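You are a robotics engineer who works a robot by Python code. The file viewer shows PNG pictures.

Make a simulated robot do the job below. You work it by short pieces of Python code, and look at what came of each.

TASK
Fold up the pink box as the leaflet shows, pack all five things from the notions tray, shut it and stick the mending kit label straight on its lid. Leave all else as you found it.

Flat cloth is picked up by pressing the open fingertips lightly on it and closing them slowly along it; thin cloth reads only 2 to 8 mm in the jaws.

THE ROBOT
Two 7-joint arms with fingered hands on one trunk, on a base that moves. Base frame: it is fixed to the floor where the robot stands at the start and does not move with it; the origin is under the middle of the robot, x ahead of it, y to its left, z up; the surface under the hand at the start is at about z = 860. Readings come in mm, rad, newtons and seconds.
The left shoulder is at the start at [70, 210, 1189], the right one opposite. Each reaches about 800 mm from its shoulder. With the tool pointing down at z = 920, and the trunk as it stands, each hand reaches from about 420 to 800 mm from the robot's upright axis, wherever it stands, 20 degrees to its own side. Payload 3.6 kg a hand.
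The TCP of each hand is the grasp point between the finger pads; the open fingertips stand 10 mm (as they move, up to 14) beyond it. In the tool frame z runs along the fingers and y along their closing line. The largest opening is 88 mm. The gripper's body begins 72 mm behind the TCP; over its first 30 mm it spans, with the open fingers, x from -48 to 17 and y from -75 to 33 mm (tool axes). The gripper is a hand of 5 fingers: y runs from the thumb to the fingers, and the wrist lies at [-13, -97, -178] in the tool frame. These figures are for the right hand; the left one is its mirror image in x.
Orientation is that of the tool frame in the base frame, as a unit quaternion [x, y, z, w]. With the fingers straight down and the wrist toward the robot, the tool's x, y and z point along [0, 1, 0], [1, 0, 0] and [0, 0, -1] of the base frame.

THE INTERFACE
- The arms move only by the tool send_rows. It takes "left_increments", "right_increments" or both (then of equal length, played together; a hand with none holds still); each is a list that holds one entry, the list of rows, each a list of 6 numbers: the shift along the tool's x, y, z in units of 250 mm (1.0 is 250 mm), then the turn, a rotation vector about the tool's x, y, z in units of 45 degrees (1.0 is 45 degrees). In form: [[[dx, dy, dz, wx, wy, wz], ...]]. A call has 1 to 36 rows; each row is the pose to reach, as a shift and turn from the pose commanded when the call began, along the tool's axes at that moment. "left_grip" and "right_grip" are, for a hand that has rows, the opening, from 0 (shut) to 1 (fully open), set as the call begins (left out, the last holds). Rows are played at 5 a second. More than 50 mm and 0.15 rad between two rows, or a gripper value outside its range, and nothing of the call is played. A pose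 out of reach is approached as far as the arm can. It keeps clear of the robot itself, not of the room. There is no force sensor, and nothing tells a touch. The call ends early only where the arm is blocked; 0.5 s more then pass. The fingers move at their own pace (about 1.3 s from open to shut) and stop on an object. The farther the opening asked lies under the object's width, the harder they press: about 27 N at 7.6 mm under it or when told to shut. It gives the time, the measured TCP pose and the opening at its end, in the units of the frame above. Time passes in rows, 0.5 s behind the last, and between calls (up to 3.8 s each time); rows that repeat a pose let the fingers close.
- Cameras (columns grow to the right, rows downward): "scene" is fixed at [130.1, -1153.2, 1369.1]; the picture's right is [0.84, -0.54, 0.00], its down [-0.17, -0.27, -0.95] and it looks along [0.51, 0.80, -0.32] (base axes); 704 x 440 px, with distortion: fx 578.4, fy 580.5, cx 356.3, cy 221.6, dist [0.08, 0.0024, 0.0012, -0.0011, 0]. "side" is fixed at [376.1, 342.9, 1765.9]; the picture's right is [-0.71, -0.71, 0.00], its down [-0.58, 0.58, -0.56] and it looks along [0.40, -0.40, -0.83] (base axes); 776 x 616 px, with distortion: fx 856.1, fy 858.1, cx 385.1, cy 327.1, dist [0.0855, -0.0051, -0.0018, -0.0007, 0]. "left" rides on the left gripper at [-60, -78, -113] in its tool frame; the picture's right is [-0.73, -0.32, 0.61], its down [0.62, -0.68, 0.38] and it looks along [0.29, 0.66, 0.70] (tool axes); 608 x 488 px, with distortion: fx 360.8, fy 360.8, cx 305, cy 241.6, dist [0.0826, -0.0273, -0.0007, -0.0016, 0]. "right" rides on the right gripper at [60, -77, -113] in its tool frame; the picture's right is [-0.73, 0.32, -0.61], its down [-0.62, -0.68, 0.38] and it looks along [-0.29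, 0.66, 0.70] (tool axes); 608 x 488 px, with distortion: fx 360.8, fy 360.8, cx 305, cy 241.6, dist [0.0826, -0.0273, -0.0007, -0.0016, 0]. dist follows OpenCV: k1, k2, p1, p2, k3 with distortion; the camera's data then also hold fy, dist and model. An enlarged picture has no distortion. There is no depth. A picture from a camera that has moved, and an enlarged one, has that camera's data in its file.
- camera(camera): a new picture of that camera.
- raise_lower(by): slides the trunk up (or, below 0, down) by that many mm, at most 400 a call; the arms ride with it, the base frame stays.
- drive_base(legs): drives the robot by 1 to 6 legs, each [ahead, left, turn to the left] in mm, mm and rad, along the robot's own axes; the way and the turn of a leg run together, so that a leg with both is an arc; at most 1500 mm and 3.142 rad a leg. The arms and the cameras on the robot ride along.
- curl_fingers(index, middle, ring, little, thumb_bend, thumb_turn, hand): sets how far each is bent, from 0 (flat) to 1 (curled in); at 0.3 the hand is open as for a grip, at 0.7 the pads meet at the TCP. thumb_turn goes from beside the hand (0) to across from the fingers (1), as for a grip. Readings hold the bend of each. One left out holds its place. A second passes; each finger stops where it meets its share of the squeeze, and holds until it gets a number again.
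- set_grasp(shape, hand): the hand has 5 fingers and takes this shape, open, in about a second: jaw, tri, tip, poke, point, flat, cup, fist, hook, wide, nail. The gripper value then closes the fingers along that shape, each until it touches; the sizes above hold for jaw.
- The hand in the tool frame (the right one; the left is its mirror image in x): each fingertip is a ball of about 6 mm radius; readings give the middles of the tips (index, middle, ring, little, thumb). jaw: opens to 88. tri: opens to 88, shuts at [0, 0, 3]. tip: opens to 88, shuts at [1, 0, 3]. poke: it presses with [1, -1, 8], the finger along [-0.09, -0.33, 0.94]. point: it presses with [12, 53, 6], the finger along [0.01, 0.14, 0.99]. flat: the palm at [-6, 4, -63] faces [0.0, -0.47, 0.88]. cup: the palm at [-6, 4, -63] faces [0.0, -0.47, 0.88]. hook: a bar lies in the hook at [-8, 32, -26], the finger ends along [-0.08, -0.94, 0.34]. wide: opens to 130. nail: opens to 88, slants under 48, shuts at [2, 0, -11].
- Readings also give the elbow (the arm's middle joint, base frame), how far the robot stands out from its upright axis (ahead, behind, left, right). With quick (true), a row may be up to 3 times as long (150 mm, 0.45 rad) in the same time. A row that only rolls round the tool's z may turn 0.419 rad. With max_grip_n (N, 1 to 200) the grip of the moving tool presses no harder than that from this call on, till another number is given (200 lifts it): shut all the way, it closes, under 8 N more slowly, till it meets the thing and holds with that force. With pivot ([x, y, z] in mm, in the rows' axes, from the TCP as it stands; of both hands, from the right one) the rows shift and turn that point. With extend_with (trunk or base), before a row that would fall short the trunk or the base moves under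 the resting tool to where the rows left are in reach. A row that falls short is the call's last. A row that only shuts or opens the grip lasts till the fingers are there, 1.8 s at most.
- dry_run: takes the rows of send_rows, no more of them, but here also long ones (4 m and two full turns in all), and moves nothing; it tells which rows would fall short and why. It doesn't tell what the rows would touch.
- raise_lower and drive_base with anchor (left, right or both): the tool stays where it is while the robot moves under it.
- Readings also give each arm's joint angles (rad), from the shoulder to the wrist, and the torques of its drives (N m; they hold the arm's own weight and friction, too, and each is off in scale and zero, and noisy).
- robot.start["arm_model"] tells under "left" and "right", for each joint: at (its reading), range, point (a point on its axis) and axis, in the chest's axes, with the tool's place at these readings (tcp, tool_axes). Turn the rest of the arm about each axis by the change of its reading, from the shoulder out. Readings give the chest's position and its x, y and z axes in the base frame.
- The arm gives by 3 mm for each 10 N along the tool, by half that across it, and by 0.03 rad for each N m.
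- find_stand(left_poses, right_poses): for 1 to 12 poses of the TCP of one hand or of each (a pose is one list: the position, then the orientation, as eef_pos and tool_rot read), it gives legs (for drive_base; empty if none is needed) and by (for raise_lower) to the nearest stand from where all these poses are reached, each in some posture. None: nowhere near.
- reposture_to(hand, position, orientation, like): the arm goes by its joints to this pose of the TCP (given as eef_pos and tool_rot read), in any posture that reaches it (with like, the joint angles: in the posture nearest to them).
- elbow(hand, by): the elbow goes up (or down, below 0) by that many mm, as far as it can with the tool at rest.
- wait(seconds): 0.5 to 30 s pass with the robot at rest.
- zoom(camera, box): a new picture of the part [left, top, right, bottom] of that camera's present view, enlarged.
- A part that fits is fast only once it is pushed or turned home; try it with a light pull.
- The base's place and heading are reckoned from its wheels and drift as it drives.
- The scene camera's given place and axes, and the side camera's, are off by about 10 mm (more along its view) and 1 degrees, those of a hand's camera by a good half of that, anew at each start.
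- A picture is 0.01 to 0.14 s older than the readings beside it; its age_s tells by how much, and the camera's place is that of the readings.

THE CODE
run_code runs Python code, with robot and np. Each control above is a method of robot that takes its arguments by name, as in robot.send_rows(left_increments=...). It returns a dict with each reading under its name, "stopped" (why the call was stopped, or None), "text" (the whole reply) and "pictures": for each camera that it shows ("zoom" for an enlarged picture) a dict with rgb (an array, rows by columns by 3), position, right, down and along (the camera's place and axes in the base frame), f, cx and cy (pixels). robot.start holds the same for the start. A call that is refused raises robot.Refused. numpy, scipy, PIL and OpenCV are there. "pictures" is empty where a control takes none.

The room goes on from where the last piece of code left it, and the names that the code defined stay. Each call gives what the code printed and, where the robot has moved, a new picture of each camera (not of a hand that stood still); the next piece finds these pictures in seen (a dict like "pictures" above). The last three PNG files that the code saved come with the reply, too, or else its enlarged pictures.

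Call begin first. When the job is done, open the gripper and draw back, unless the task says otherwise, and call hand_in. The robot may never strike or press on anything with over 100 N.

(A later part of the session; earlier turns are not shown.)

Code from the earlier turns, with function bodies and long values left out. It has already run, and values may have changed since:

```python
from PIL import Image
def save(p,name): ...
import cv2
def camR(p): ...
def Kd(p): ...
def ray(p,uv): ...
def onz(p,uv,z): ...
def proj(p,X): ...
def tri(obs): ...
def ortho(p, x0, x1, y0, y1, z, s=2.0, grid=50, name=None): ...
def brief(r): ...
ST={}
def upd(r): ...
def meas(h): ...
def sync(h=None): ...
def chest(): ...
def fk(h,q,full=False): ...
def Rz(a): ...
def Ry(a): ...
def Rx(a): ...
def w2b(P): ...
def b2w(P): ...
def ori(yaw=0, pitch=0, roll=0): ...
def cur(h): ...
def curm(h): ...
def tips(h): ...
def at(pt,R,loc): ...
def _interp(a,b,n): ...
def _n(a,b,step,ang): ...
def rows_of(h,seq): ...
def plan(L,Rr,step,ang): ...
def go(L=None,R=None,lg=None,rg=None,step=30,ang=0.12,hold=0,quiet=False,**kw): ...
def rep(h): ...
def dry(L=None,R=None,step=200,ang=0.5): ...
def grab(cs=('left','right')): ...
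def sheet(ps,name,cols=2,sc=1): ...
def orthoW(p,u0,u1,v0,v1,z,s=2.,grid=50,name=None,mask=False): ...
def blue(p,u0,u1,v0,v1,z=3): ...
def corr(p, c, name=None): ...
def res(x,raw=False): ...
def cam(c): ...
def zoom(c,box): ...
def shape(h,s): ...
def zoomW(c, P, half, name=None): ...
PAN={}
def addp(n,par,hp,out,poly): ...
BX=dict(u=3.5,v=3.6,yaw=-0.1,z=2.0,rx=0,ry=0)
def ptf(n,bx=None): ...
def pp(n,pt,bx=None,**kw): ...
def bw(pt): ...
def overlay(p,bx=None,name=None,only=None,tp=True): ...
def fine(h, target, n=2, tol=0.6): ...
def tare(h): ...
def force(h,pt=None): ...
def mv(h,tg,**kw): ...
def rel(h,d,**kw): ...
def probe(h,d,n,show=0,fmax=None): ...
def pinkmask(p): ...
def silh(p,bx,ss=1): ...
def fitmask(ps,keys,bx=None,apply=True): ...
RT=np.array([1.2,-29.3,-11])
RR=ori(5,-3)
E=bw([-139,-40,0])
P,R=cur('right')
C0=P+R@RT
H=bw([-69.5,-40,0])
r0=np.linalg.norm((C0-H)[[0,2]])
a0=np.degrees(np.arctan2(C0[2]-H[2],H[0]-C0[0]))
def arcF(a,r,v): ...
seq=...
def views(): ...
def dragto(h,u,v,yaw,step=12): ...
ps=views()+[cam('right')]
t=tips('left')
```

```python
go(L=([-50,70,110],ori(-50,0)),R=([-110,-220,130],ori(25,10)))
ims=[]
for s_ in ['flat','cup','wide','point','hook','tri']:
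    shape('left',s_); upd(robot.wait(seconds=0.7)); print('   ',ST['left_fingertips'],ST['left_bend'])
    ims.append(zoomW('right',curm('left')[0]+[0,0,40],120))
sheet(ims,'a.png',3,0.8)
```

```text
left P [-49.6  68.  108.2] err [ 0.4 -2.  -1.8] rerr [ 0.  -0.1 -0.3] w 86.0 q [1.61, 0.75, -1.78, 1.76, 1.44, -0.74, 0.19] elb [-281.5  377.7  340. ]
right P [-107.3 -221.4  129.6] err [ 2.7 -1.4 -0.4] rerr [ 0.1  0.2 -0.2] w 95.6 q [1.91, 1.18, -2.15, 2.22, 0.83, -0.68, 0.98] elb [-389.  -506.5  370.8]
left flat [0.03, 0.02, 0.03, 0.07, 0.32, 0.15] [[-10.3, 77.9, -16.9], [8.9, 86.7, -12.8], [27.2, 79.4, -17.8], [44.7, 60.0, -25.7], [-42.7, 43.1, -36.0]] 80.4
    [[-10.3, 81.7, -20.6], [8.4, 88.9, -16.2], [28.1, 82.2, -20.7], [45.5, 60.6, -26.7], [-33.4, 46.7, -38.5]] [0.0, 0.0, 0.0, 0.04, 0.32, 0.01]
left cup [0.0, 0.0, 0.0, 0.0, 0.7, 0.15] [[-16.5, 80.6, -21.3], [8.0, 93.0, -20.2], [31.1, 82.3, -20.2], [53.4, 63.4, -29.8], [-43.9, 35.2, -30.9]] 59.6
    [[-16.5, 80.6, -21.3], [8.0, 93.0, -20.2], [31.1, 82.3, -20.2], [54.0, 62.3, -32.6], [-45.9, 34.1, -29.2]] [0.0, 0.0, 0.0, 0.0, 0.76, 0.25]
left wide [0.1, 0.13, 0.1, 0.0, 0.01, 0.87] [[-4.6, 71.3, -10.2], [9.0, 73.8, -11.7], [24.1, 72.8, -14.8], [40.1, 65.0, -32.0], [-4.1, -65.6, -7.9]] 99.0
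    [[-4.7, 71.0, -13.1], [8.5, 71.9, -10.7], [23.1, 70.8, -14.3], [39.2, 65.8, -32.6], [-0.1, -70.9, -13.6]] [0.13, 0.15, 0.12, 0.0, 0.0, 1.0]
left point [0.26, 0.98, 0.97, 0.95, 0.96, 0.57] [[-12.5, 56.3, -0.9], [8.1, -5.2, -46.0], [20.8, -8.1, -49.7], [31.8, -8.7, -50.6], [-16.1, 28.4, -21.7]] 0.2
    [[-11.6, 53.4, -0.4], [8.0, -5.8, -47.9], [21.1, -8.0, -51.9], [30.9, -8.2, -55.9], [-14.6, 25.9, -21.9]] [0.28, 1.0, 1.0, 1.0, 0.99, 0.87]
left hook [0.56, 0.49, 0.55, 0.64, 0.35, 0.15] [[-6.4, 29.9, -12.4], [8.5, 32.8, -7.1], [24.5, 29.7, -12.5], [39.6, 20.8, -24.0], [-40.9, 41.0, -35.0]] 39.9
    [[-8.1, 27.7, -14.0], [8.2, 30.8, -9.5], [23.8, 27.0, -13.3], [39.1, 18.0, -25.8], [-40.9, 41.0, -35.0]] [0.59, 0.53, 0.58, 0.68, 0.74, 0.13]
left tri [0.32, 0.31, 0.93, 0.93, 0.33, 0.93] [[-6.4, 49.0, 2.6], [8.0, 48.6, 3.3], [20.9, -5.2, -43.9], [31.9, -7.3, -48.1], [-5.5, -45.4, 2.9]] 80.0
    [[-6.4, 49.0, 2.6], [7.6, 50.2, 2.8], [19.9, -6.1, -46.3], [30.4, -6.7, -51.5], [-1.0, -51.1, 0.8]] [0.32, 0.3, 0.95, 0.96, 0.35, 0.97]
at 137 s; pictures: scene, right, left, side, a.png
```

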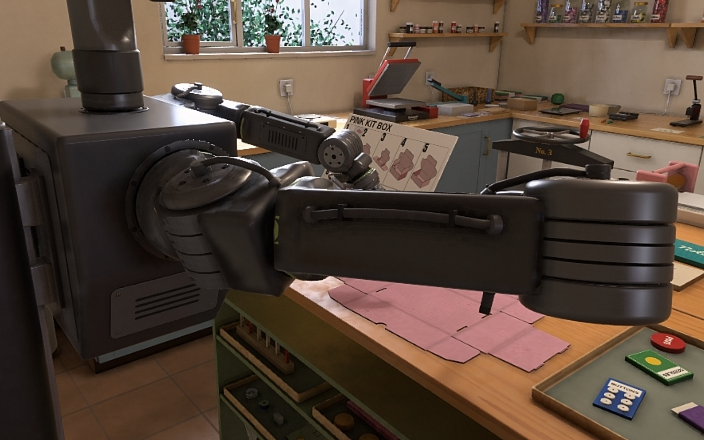

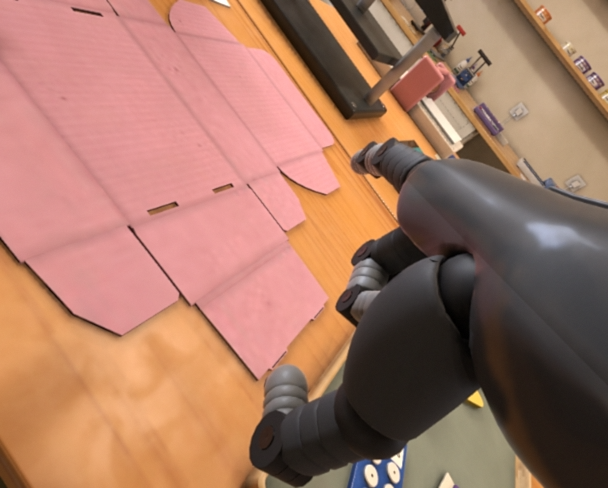

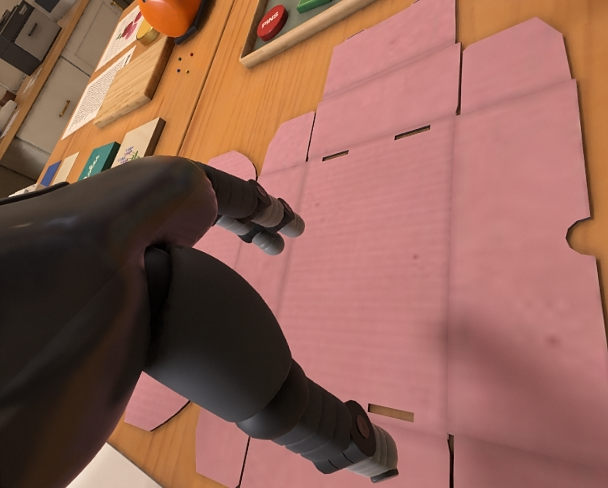

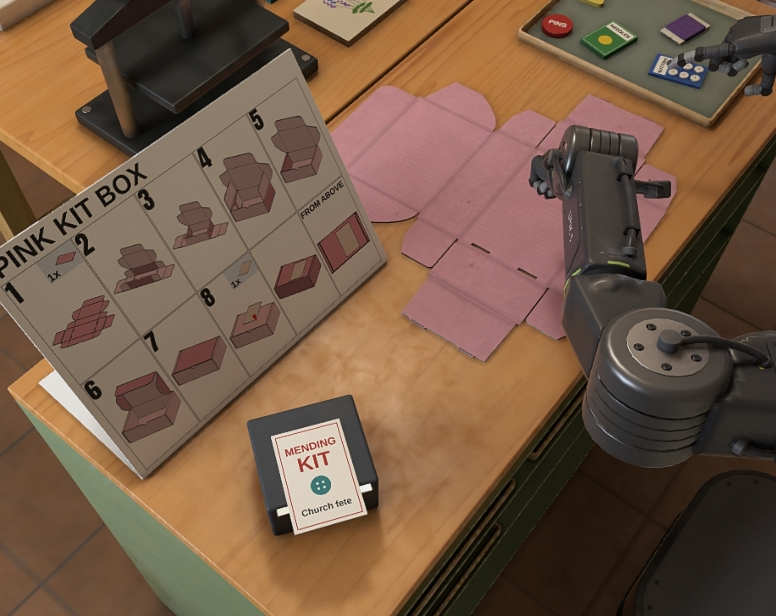

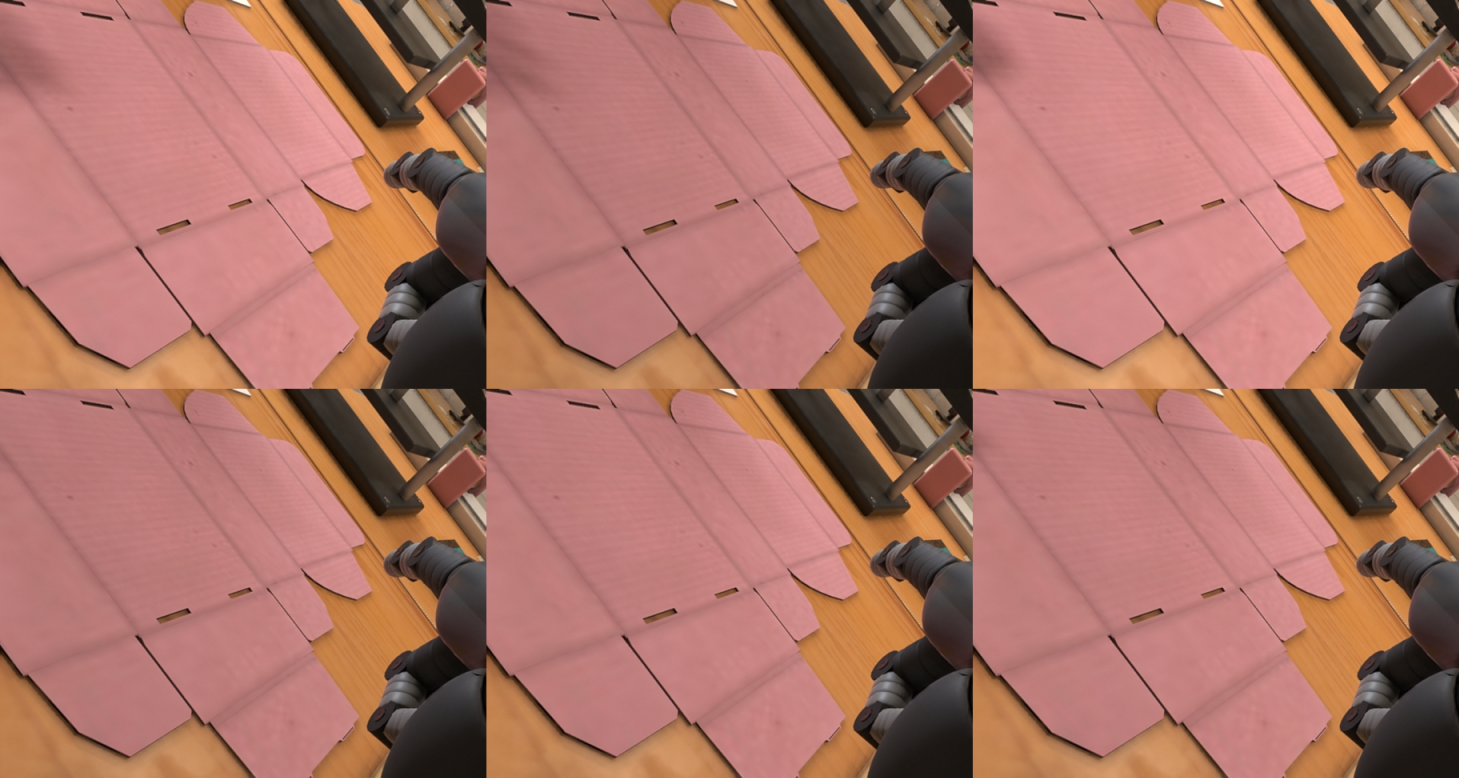

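```python
shape('left','wide')
RL=ori(-60,0)
go(L=[([10,20,60],RL),([10,20,8],RL)],hold=2); tare('left')
probe('left',[0,0,-3],7,1,fmax=8); print(tips('left'))
rel('left',[-25,0,0],step=8,hold=1); print(force('left'))
ps=views()+[cam('right')]
fitmask(ps,['u','v','yaw']);
sheet([overlay(ps[0]),overlay(ps[1])],'a.png')
```

```text
left wide [0.14, 0.16, 0.2, 0.17, 0.0, 1.0] [[-4.4, 70.2, -12.6], [9.1, 70.1, -10.7], [23.4, 63.3, -8.7], [38.8, 55.8, -22.5], [0.9, -70.0, -11.4]] 129.0
left P [11.1 20.7  2.1] err [ 1.1  0.7 -5.9] rerr [ 0.   0.  -0.2] w 129.7 q [1.32, 0.43, -1.68, 1.19, 1.68, -0.67, -0.39] elb [-240.4  291.   265. ]
cmd [10. 20.  5.] err [ 1.2  1.4 -4.6] tip [ 54.  -35.7  10.9] loc [8.7, 70.8, -10.6] F [-2.1  2.2  2.5]
cmd [10. 20.  2.] err [-0.6  0.2 -2. ] tip [ 52.1 -36.9  10.6] loc [8.7, 70.8, -10.6] F [-2.1  2.1  2.4]
cmd [10. 20. -1.] err [ 1.7  0.  -1.8] tip [ 54.4 -37.1   8. ] loc [8.7, 70.8, -10.6] F [-1.4  1.3  3.2]
cmd [10. 20. -4.] err [ 1.1 -1.3 -0.5] tip [ 55.3 -39.    8.7] loc [9.5, 72.1, -12.5] F [-0.9  2.6  6.3]
cmd [10. 20. -7.] err [ 1.4 -1.5  2.3] tip [ 55.1 -39.    8.5] loc [9.1, 71.8, -12.0] F [-3.3  4.6 11.8]
[[ 42.6 -44.3   9. ]
 [ 55.1 -39.    8.5]
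 [ 67.1 -30.8  11.1]
 [ 78.2 -19.   30.1]
 [-23.3  79.6   7.2]]
left P [-13.4  18.8  -5. ] err [ 1.6 -1.2  2. ] rerr [-0.4 -0.5  0.1] w 129.8 q [1.34, 0.48, -1.75, 1.32, 1.6, -0.6, -0.27] elb [-249.   306.6  268.4]
[ 1.9  0.9 12.6]
{'u': 3.0, 'v': 1.3, 'yaw': 3.4} cost 18985 -> 14838
at 146 s; pictures: scene, left, side, a.png
```

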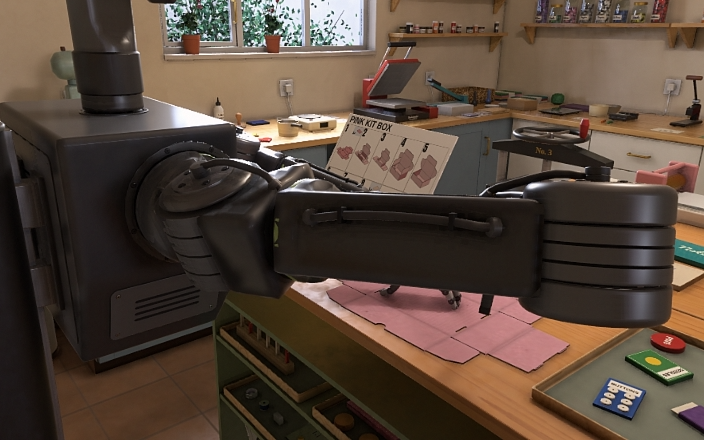

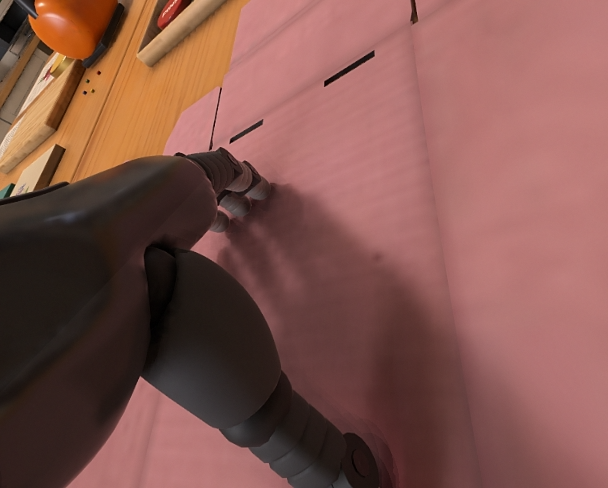

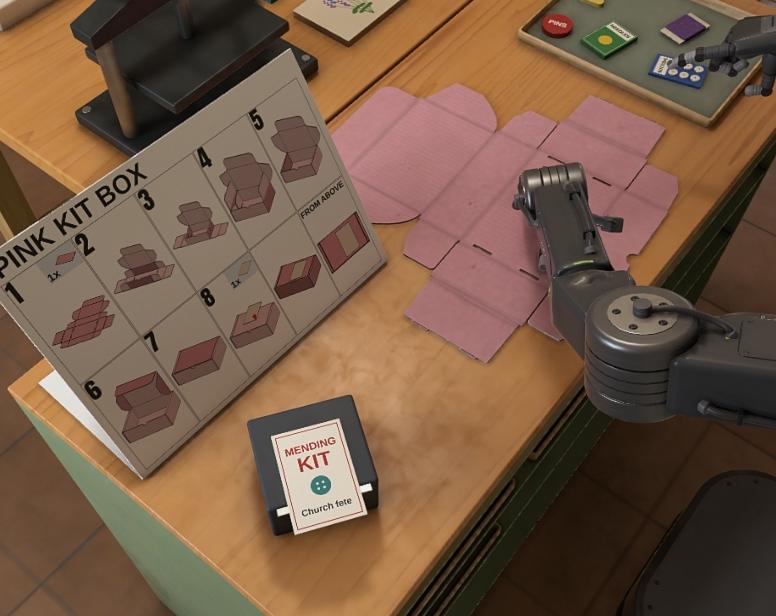

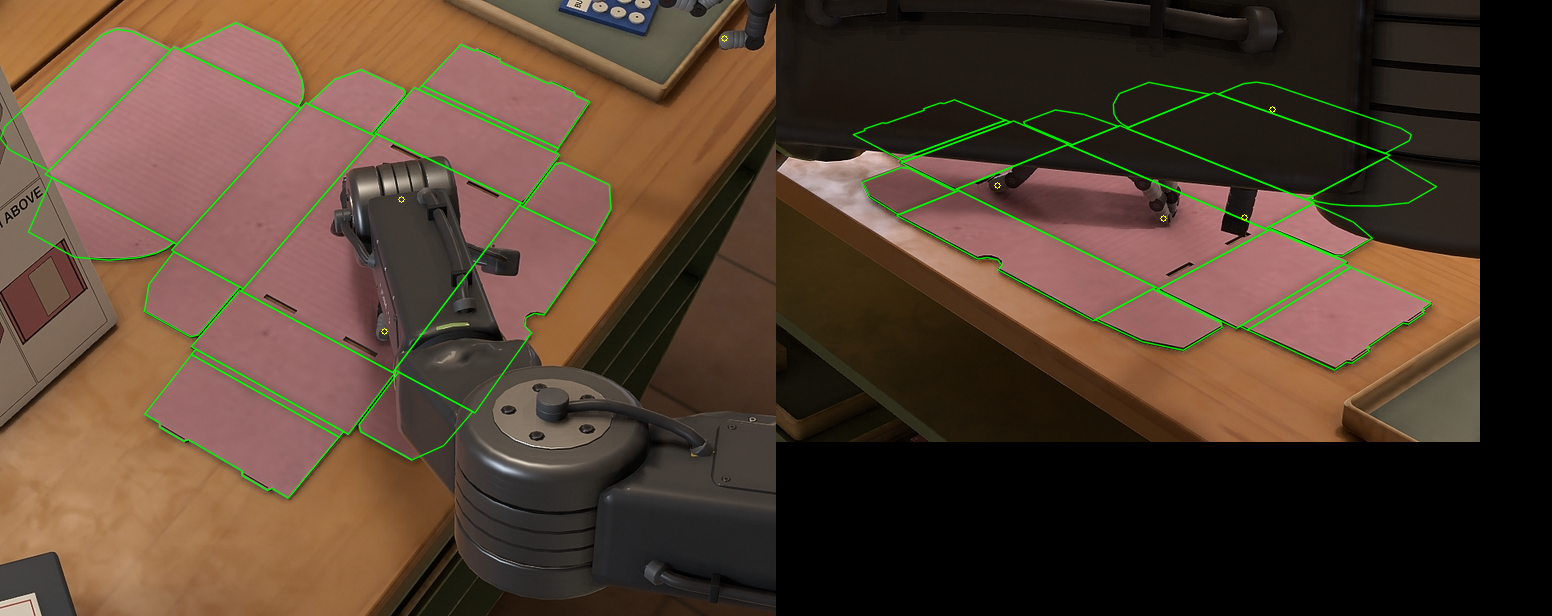

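```python
rel('left',[0,0,70],quiet=True)
shape('left','poke');shape('right','poke'); upd(robot.wait(seconds=0.5)); print(ST['left_fingertips'][0],ST['right_fingertips'][0])
PK={'left':np.array([-1.5,1,3]),'right':np.array([1.5,1,3])}
RL=ori(-10,0);RR=ori(10,0)
pl=bw([80,212,0]);pr=bw([80,-212,0]);print(pl,pr)
go(L=[at(pl+[-20,0,90],RL,PK['left']),at(pl+[0,0,18],RL,PK['left'])],R=[at(pr+[-20,0,90],RR,PK['right']),at(pr+[0,0,18],RR,PK['right'])],hold=2)
tare('left');tare('right')
print(tips('left')[0],tips('right')[0])
```

```text
left poke [0.67, 0.9, 0.93, 0.92, 1.0, 0.92] [[-0.9, 5.1, 3.2], [7.4, -2.9, -35.6], [20.5, -5.9, -44.4], [32.1, -6.6, -47.3], [-9.9, 0.8, -31.8]] 0.0
right poke [0.66, 0.9, 0.92, 0.92, 1.0, 0.93] [[1.5, 5.4, 4.3], [-8.3, -2.6, -34.9], [-21.1, -5.6, -42.6], [-29.9, -6.7, -46.0], [9.5, 1.2, -30.8]] 0.2
[-1.7, -0.2, 3.6] [1.5, -0.1, 2.6]
[ 70.3 217.7   0. ] [  95.4 -205.6    0. ]
left P [ 70.1 219.1  20.9] err [ 0.5 -0.2 -0.1] rerr [-0.1  0.1 -0.1] w 0.0 q [1.46, 0.7, -1.85, 1.23, 1.23, -0.63, 0.6] elb [-271.3  360.1  302.2]
right P [  93.5 -205.6   23. ] err [-1.2  1.6  2. ] rerr [ 0.  0. -0.] w 0.2 q [1.57, 0.47, -2.1, 1.08, 1.4, -0.54, 0.69] elb [-242.3 -348.2  324.6]
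[ 69.6 217.5  17.3] [  91.3 -203.1   21. ]
at 154 s; pictures: scene, right, left, side
```

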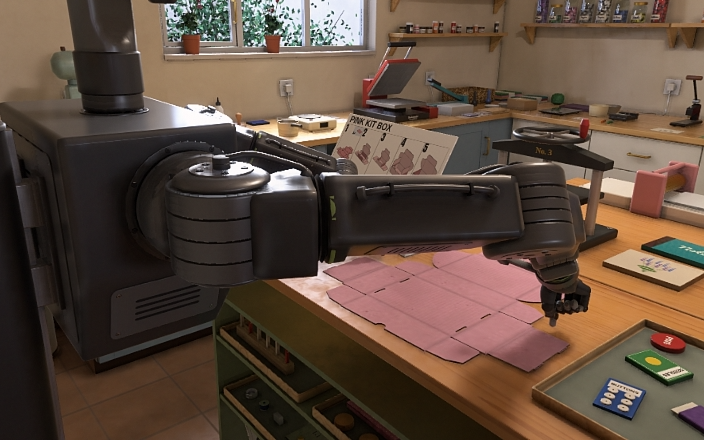

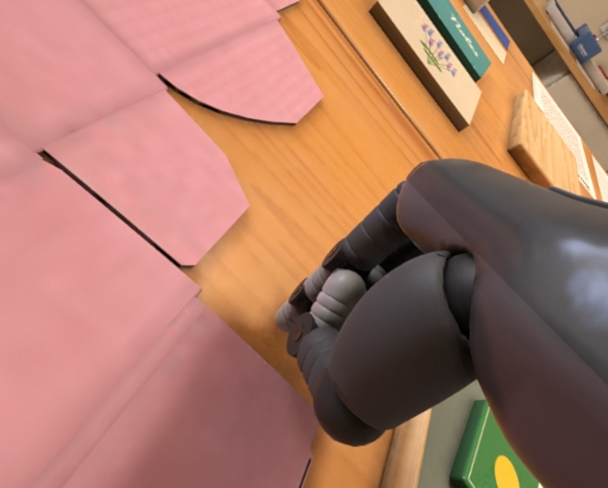

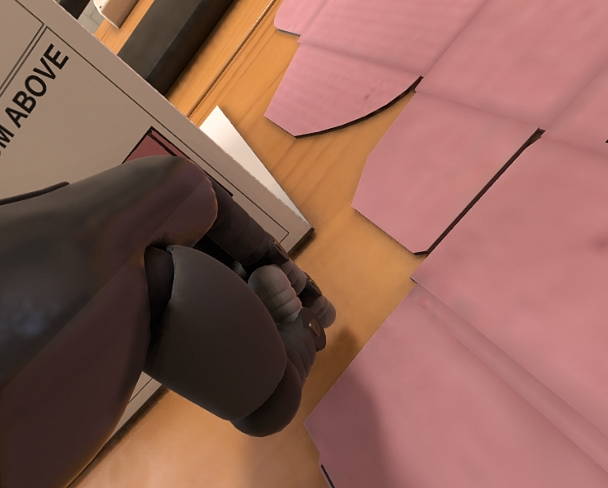

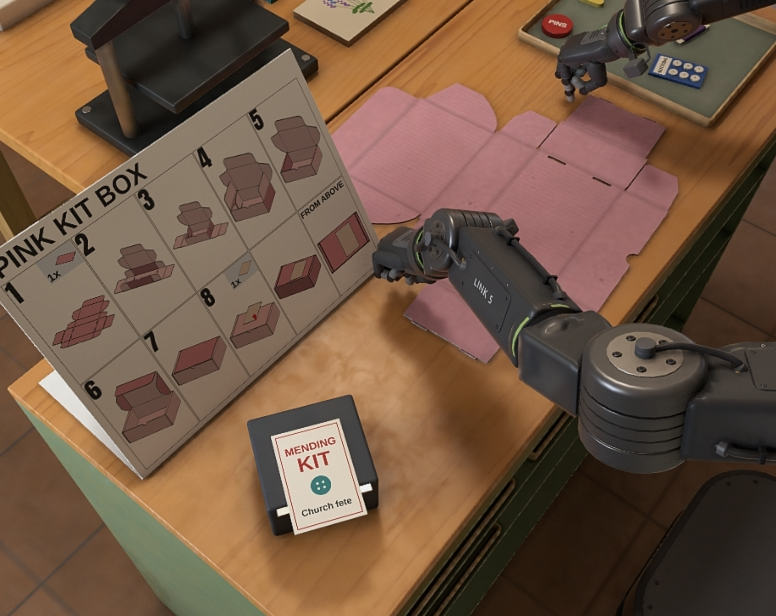

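```python
def touch(h,idx,zexp,fmax=2.0,verbose=False):
    # lower until the fingertip idx stands on the surface (tip centre about zexp)
    z=tips(h)[idx][2]
    if z>zexp+5: rel(h,[0,0,zexp+4-z],quiet=True,hold=1)
    tare(h)
    for k in range(8):
        rel(h,[0,0,-1.5],quiet=True,hold=1); F=force(h,tips(h)[idx])
        if verbose: print(tips(h)[idx],F)
        if F[2]>fmax and tips(h)[idx][2]<zexp+2: break
    print('touch',h,tips(h)[idx],F)
touch('left',0,6.5);touch('right',0,6.5)
L0,R0c=cur('left'),cur('right')
tl,tr=tips('left')[0],tips('right')[0]
go(L=(L0[0]+[-12-tl[0],-4,0],L0[1]),R=(R0c[0]+[-12-tr[0],-4,0],R0c[1]),step=10,hold=1)
print(tips('left')[0],tips('right')[0],force('left'),force('right'))
BX.update(u=-82,yaw=0)
ps=views()+[cam('right'),cam('left')]
fitmask(ps,['u','v','yaw']);
sheet([overlay(ps[0]),overlay(ps[1])],'a.png')
```

```text
touch left [ 69.4 216.    6.7] [0.5 0.1 2.7]
touch right [  92.1 -205.3    6.8] [2.6 0.5 4.3]
left P [ -8.9 214.3   8.5] err [ 2.3 -1.  -1.2] rerr [-0.  -0.2 -0.1] w 0.0 q [1.46, 0.89, -1.9, 1.63, 0.9, -0.69, 0.96] elb [-313.4  411.7  304.3]
right P [  -5.9 -210.6    8.5] err [3.5 0.6 2.6] rerr [ 0.  -0.2 -0. ] w 0.2 q [1.59, 0.74, -2.09, 1.64, 0.85, -0.67, 1.2] elb [-283.5 -419.1  327.2]
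[-11.4 211.6   6.6] [  -8.  -208.2    6.5] [ 4.4 -0.2  1.8] [7.2 0.9 2.7]
{'u': -76.4, 'v': 2.7, 'yaw': -0.4} cost 281904 -> 276282
at 162 s; pictures: scene, right, left, side, a.png
```

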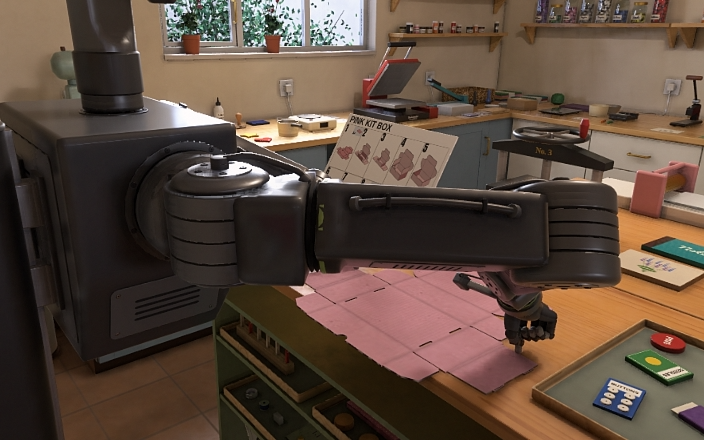

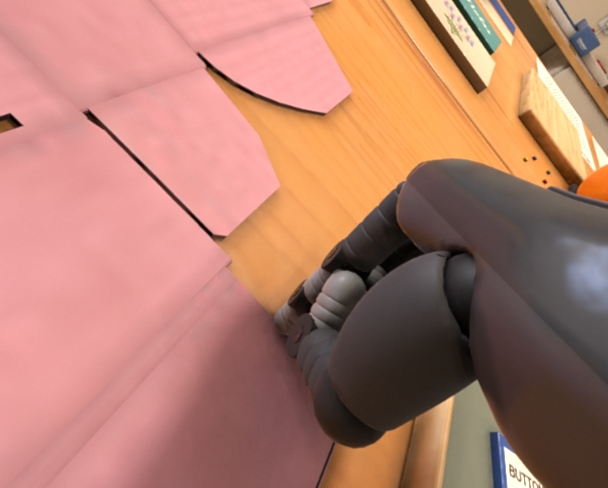

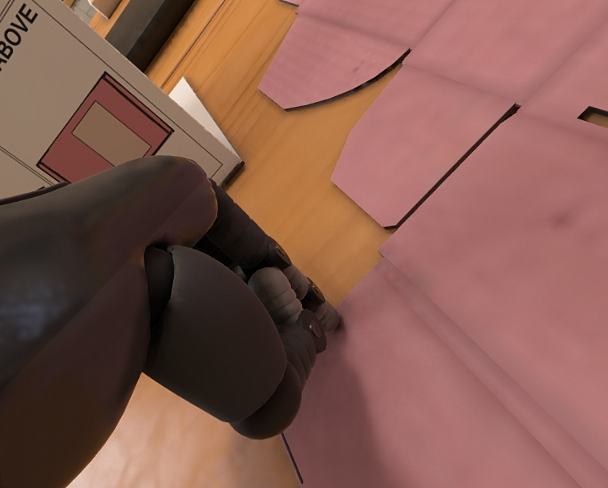

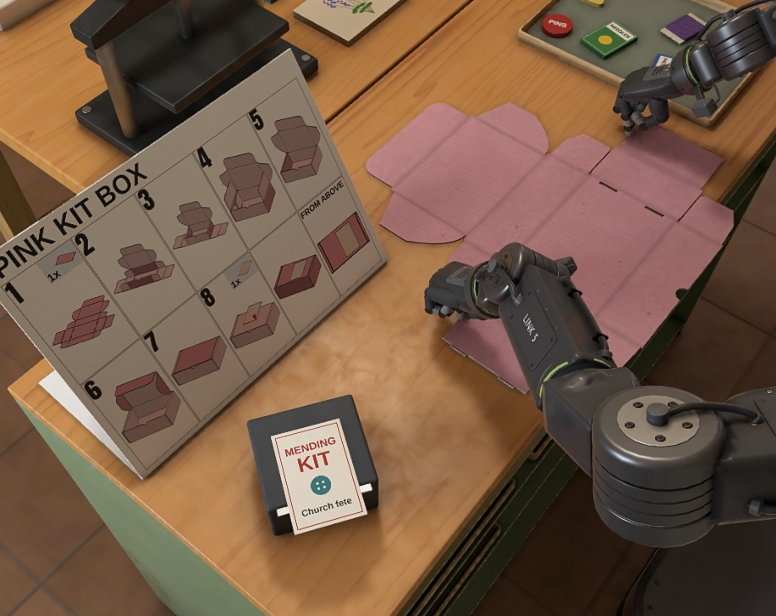

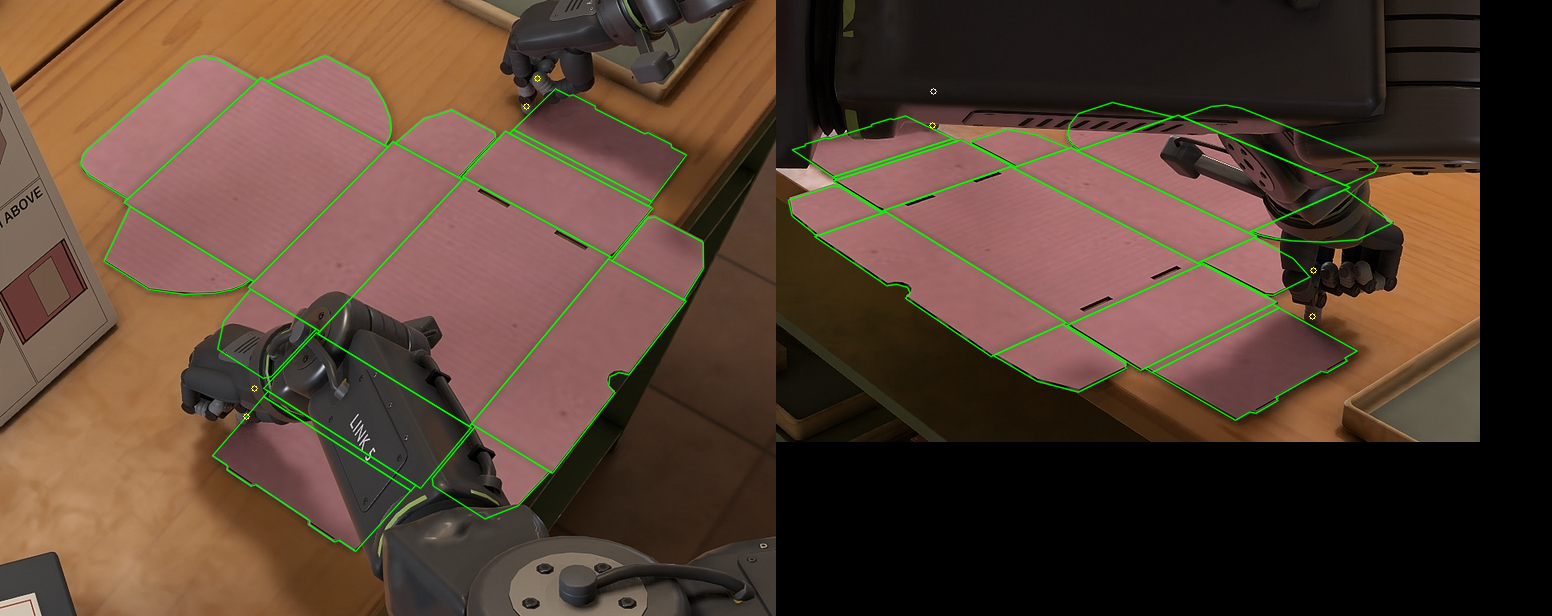

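```python
from matplotlib.path import Path as MPath
```

```text
Traceback (most recent call last):
  File "code30", line 2, in <module>
    from matplotlib.path import Path as MPath
ModuleNotFoundError: No module named 'matplotlib'
at 162 s; pictures: none, as the robot has not moved
```

```python
def clipcam(p,X):
    # clip polygon (base frame) to a cone-like frustum of the camera
    Xc=(X-p['position'])@camR(p).T
    H,W=p['rgb'].shape[:2]; f=p['f']
    for nrm in ([1,0,(p['cx']+30)/f],[-1,0,(W+30-p['cx'])/f],[0,1,(p['cy']+30)/f],[0,-1,(H+30-p['cy'])/f]):
        d=Xc@np.array(nrm); out=[]
        for i in range(len(Xc)):
            j=(i+1)%len(Xc)
            if d[i]>=0: out.append(Xc[i])
            if d[i]*d[j]<0: out.append(Xc[i]+(Xc[j]-Xc[i])*d[i]/(d[i]-d[j]))
        if len(out)<3: return None
        Xc=np.array(out)
    Xc=np.concatenate([np.linspace(a,b,4,endpoint=False) for a,b in zip(Xc,np.roll(Xc,-1,0))])
    return proj(p,Xc@camR(p)+p['position'])
def silh(p,bx,ss=1):
    H,W=p['rgb'].shape[:2]; m=np.zeros((H,W),np.uint8)
    for n in PAN:
        R,t=ptf(n,bx); X=PAN[n][3]@R.T+t
        sg=np.sign(R[:,2]@(b2w(p['position'])-X[0])); X=X+1.4*sg*R[:,2]
        uv=clipcam(p,w2b(X))
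        if uv is None or (uv<-5e3).any(): continue
        cv2.fillPoly(m,[(uv*16).astype(np.int32)],255,cv2.LINE_AA,4)
    return m.astype(np.float32)/255
def overlay(p,bx=None,name=None,only=None,tp=True):
    im=np.ascontiguousarray(p['rgb']).copy()
    for n in (only or PAN):
        uv=clipcam(p,w2b(pp(n,PAN[n][3],bx)))
        if uv is None or (uv<-5e3).any(): continue
        cv2.polylines(im,[(uv*8).astype(np.int32)],True,(0,255,0),1,cv2.LINE_AA,3)
    if tp:
        for h in ('left','right'):
            for q in proj(p,w2b(tips(h)[[0,4]])):
                if q[0]>-5e3: cv2.circle(im,tuple(q.astype(int).tolist()),3,(255,255,0),1)
    if name: Image.fromarray(im).save(name)
    return im
fitmask(ps,['u','v','yaw']);
go(L=(cur('left')[0]+[6,0,70],cur('left')[1]),R=(cur('right')[0]+[6,0,70],cur('right')[1]),quiet=True)
shape('left','jaw');shape('right','nail')
go(L=[(bw([20,55,70]),ori(-55,0)),(bw([20,55,22]),ori(-55,0))],R=([-130,-170,90],ori(30,15)),rg=0.5,hold=3)
r=upd(robot.curl_fingers(hand='right',index=0.95)); upd(robot.wait(seconds=0.5)); print(ST['right_fingertips'])
tare('left');probe('left',[0,0,-4],5,0,fmax=13)
for yw,pt in [(20,15),(30,15),(35,22),(45,22)]:
    print(yw,pt,dry(R=[at([-232,-55,40],ori(yw,pt),RT),at([-232,-55,-10],ori(yw,pt),RT)]).split('\n')[0])
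```

```text
{'u': -76.0, 'v': 2.4, 'yaw': -0.4} cost 48510 -> 47954
left jaw [0.34, 0.36, 0.36, 0.42, 0.35, 0.98] [[-5.5, 46.0, 3.3], [9.6, 42.6, 4.1], [24.2, 42.9, 1.2], [37.7, 39.7, -12.2], [0.3, -47.1, 1.7]] 77.3
right nail [0.32, 0.93, 0.95, 0.96, 0.33, 0.98] [[-0.5, 46.8, 3.1], [-7.0, -3.2, -39.0], [-20.8, -5.9, -45.4], [-30.4, -6.8, -52.3], [0.2, -48.2, 2.2]] 79.9
left P [-54.8  55.6  20.4] err [ 0.8 -1.7 -1.6] rerr [ 0.2 -0.2 -0.3] w 80.1 q [1.5, 0.67, -1.89, 1.66, 1.4, -0.57, 0.1] elb [-270.9  357.6  301.2]
right P [-127.  -170.3   88.3] err [ 3.  -0.3 -1.7] rerr [-0.1  0.2 -0. ] w 44.1 q [1.7, 1.12, -2.08, 2.29, 0.43, -0.67, 1.25] elb [-368.1 -493.7  337.5]
[[3.5, -10.0, -40.5], [-7.2, -2.6, -39.9], [-20.8, -5.9, -45.4], [-30.4, -6.8, -52.3], [1.0, -28.2, -12.0]]
cmd [-55.6  57.3  18. ] err [ 0.2 -0.8 -3.5] tip [-31.3  12.1  12.5] loc [-5.4, 50.2, 2.0] F [-1.1  1.   1.4]
cmd [-55.6  57.3  14. ] err [ 1.3 -1.8 -1.4] tip [-30.2  11.1  10.6] loc [-5.4, 50.2, 2.0] F [ 0.5 -0.2  1.4]
cmd [-55.6  57.3  10. ] err [ 0.6 -1.   2.3] tip [-30.7  12.   10.8] loc [-5.4, 50.2, 2.0] F [-0.2  1.6  8.4]
cmd [-55.6  57.3   6. ] err [ 0.5 -2.2  4.6] tip [-30.8  10.8   9.8] loc [-5.4, 50.2, 2.0] F [-1.7  3.1 15.6]
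20 15 every row is in reach
30 15 every row is in reach
35 22 every row is in reach
45 22 every row is in reach
at 172 s; pictures: scene, right, left, side
```

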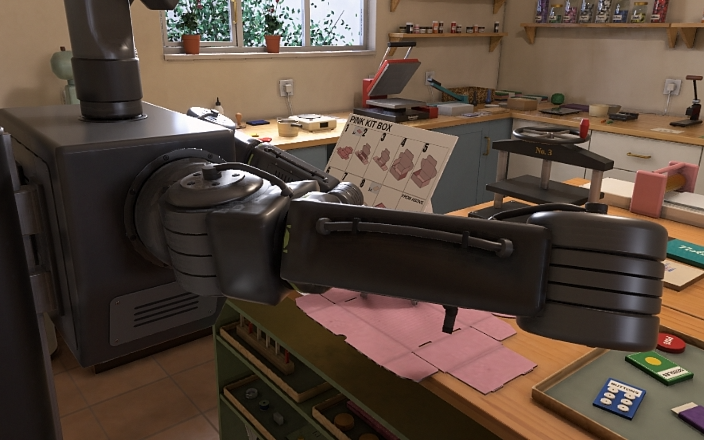

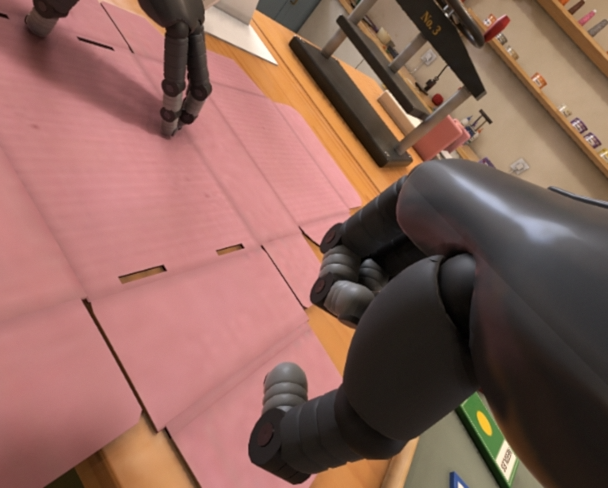

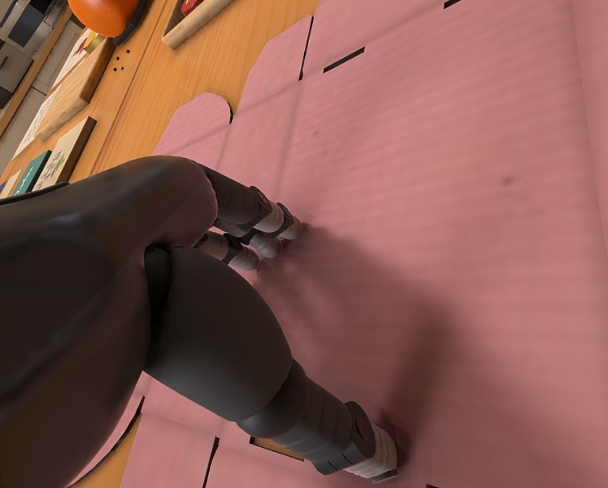

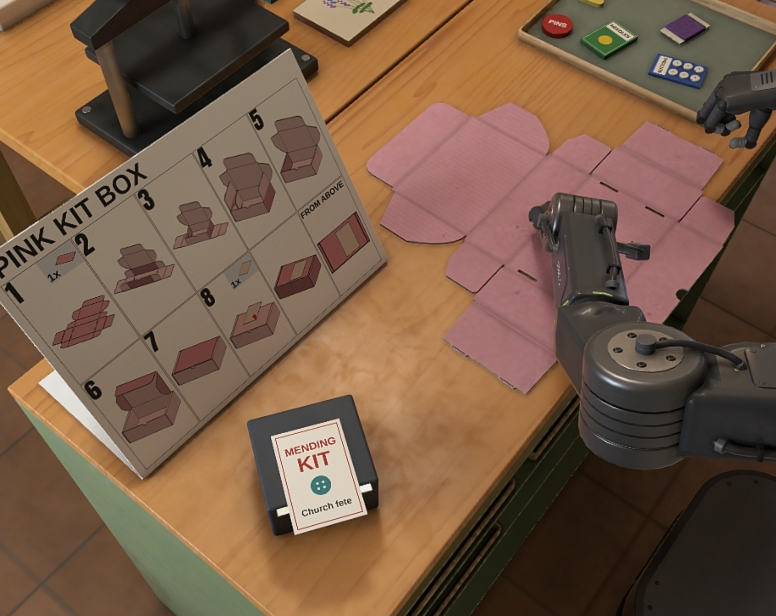

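```python
RT=np.array([1.0,-28.5,-11.5]); RR=ori(25,20)
def fpt(ang,r=62,b=-55,off=7.5): return pp('F',[-69.5-r,b,-off],F=ang)
go(R=[at(fpt(0,88)+[0,0,50],RR,RT),at(fpt(0,88)+[0,0,-3],RR,RT),at(fpt(0,62)+[0,0,-3],RR,RT)],hold=1); tare('right')
print(tips('right'))
for a in (10,20,30,45,60):
    go(R=at(fpt(a),RR,RT),step=10,quiet=True); print(a,tips('right')[4],force('right',tips('right')[4]))
BX['F']=60
ps=views()+[cam('right'),cam('left')]
fitmask(ps,['u','v','yaw','F']);
sheet([overlay(p) for p in ps],'a.png')
```

```text
right P [-177.3  -40.7   -9.9] err [ 2.3 -1.1 -0.3] rerr [-0.3 -0.  -0.2] w 20.0 q [1.23, 0.62, -2.02, 2.21, -0.12, -1.21, 1.71] elb [-278.3 -385.7  230.2]
[[-199.9  -47.1   24.8]
 [-188.9  -53.8   26.8]
 [-187.7  -68.2   30.9]
 [-186.6  -78.2   37.1]
 [-206.4  -52.6   -9.6]]
10 [-206.8  -50.9    2.4] [ 1.4  0.2 -2.9]
20 [-204.8  -51.    13.7] [ 0.4 -1.2 -3.7]
30 [-201.3  -53.7   21.8] [ 0.6  1.2 -6.1]
45 [-194.8  -52.3   36.4] [-1.2 -0.4 -5.6]
60 [-182.4  -52.4   49.8] [-3.6 -1.4 -3.8]
{'u': -75.5, 'v': 2.5, 'yaw': -0.5, 'F': 53.8} cost 26525 -> 24987
at 182 s; pictures: scene, right, side, a.png
```

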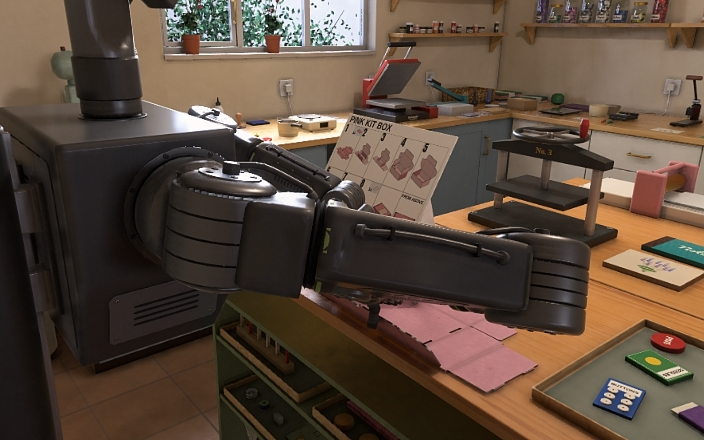

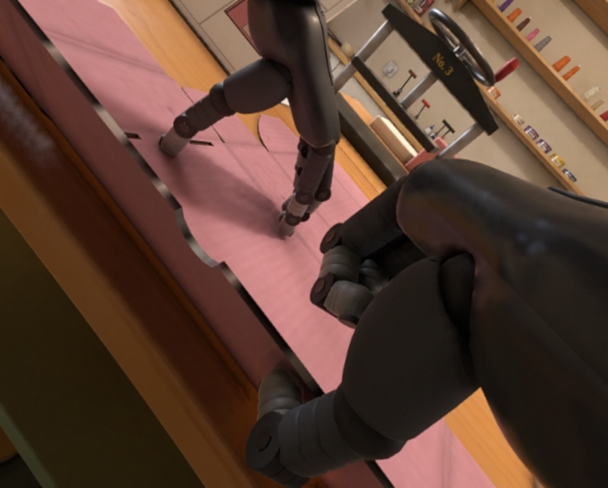

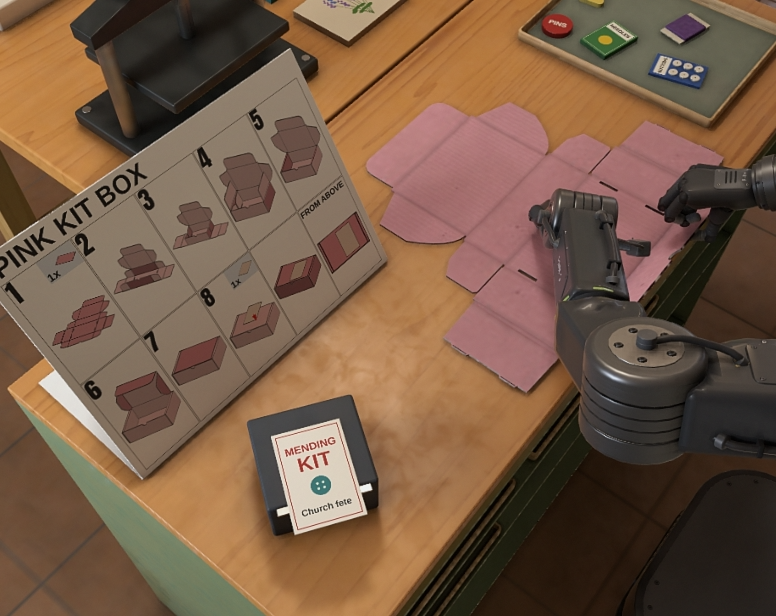

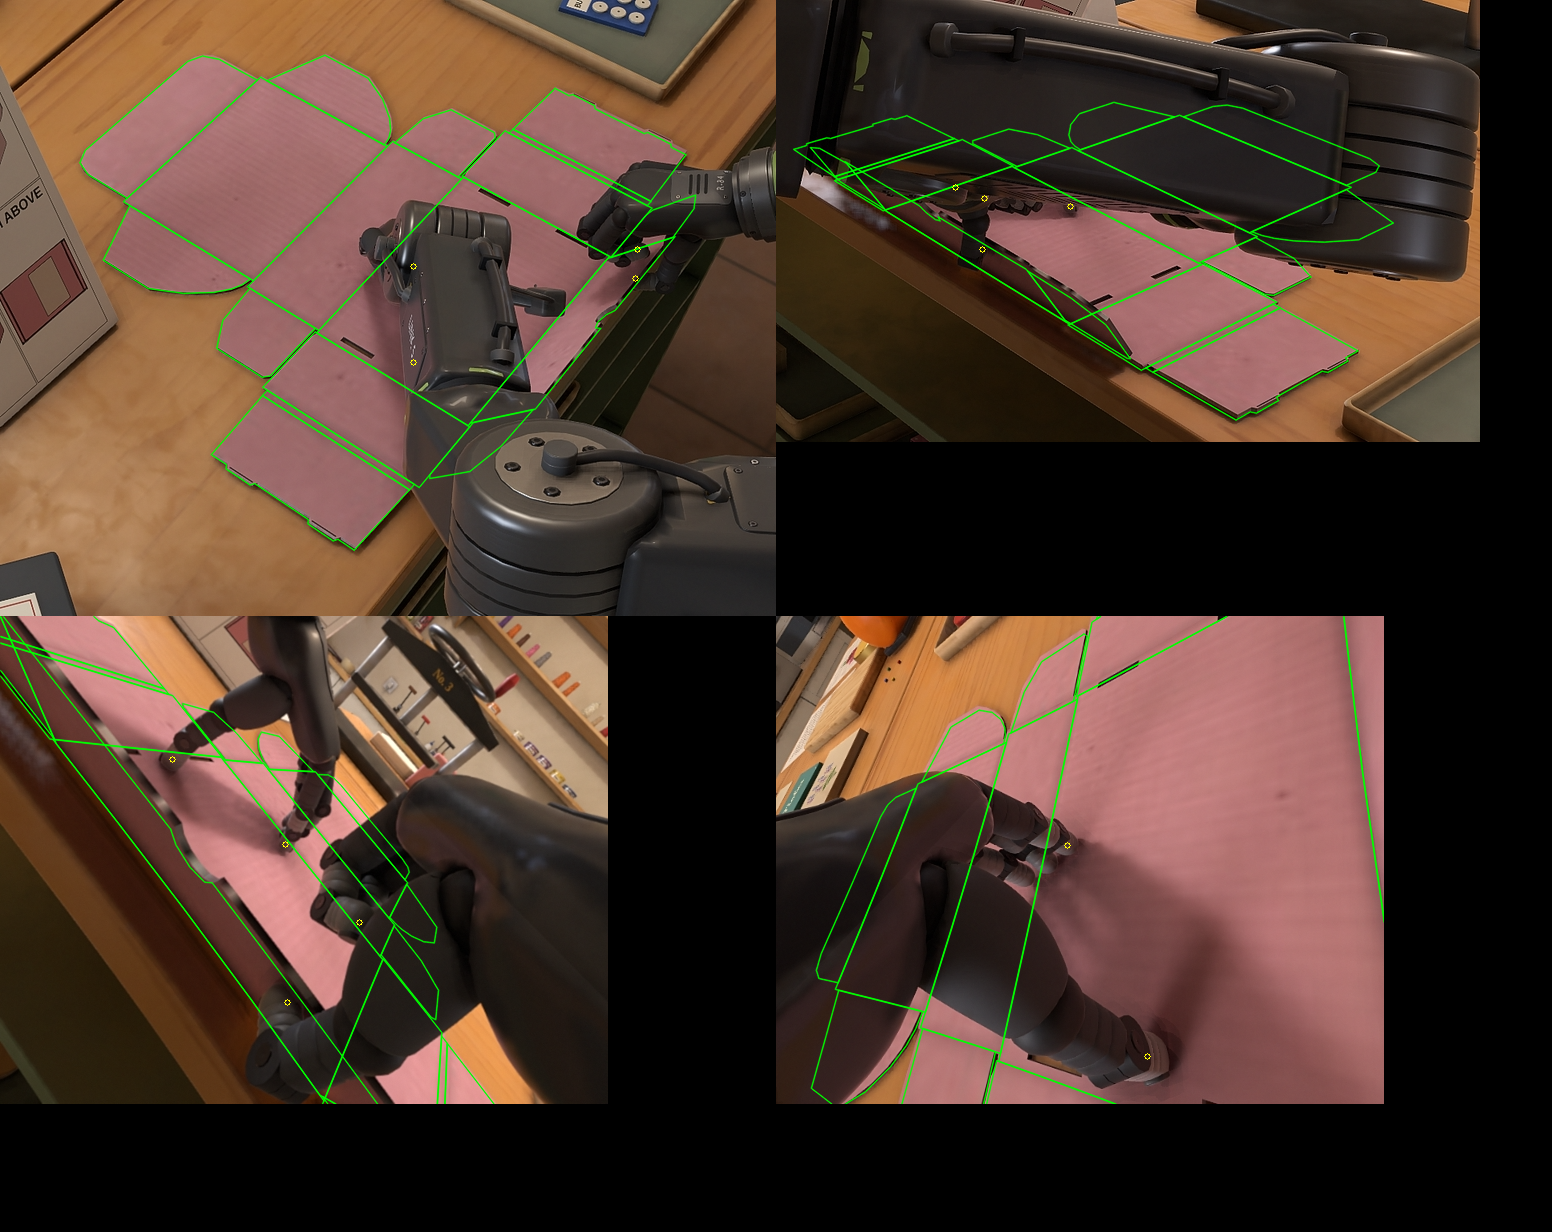

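```python
for a in (75,90,100):
    go(R=at(fpt(a),RR,RT),step=10,quiet=True); print(a,tips('right')[4],force('right',tips('right')[4]),force('left'))
p100=cam('right')
go(R=[at(fpt(a,62),RR,RT) for a in (85,70,55)]+[at(fpt(50,62)+[-15,0,10],RR,RT)],step=10,hold=3)
BX['F']=70
ps=views()+[cam('right'),cam('left')]
sheet([overlay(p100,dict(BX,F=100),only=['F']),overlay(ps[2],only=['F']),overlay(ps[0]),overlay(ps[1])],'a.png')
```

```text
75 [-169.5  -54.2   57.9] [-4.6 -2.1 -2.8] [-0.   3.  19.2]
90 [-153.7  -51.9   63. ] [-5.8 -2.8 -1.8] [ 1.4  2.  17.5]
100 [-144.9  -52.1   62.2] [-6.6 -2.8 -1. ] [ 1.6  2.1 17.2]
right P [-173.7  -41.5   54.1] err [ 4.1 -2.1  0.5] rerr [-0.2  0.  -0.1] w 20.2 q [1.36, 0.65, -1.95, 2.34, 0.06, -1.26, 1.64] elb [-274.3 -395.1  264.8]
at 190 s; pictures: scene, right, side, a.png
```

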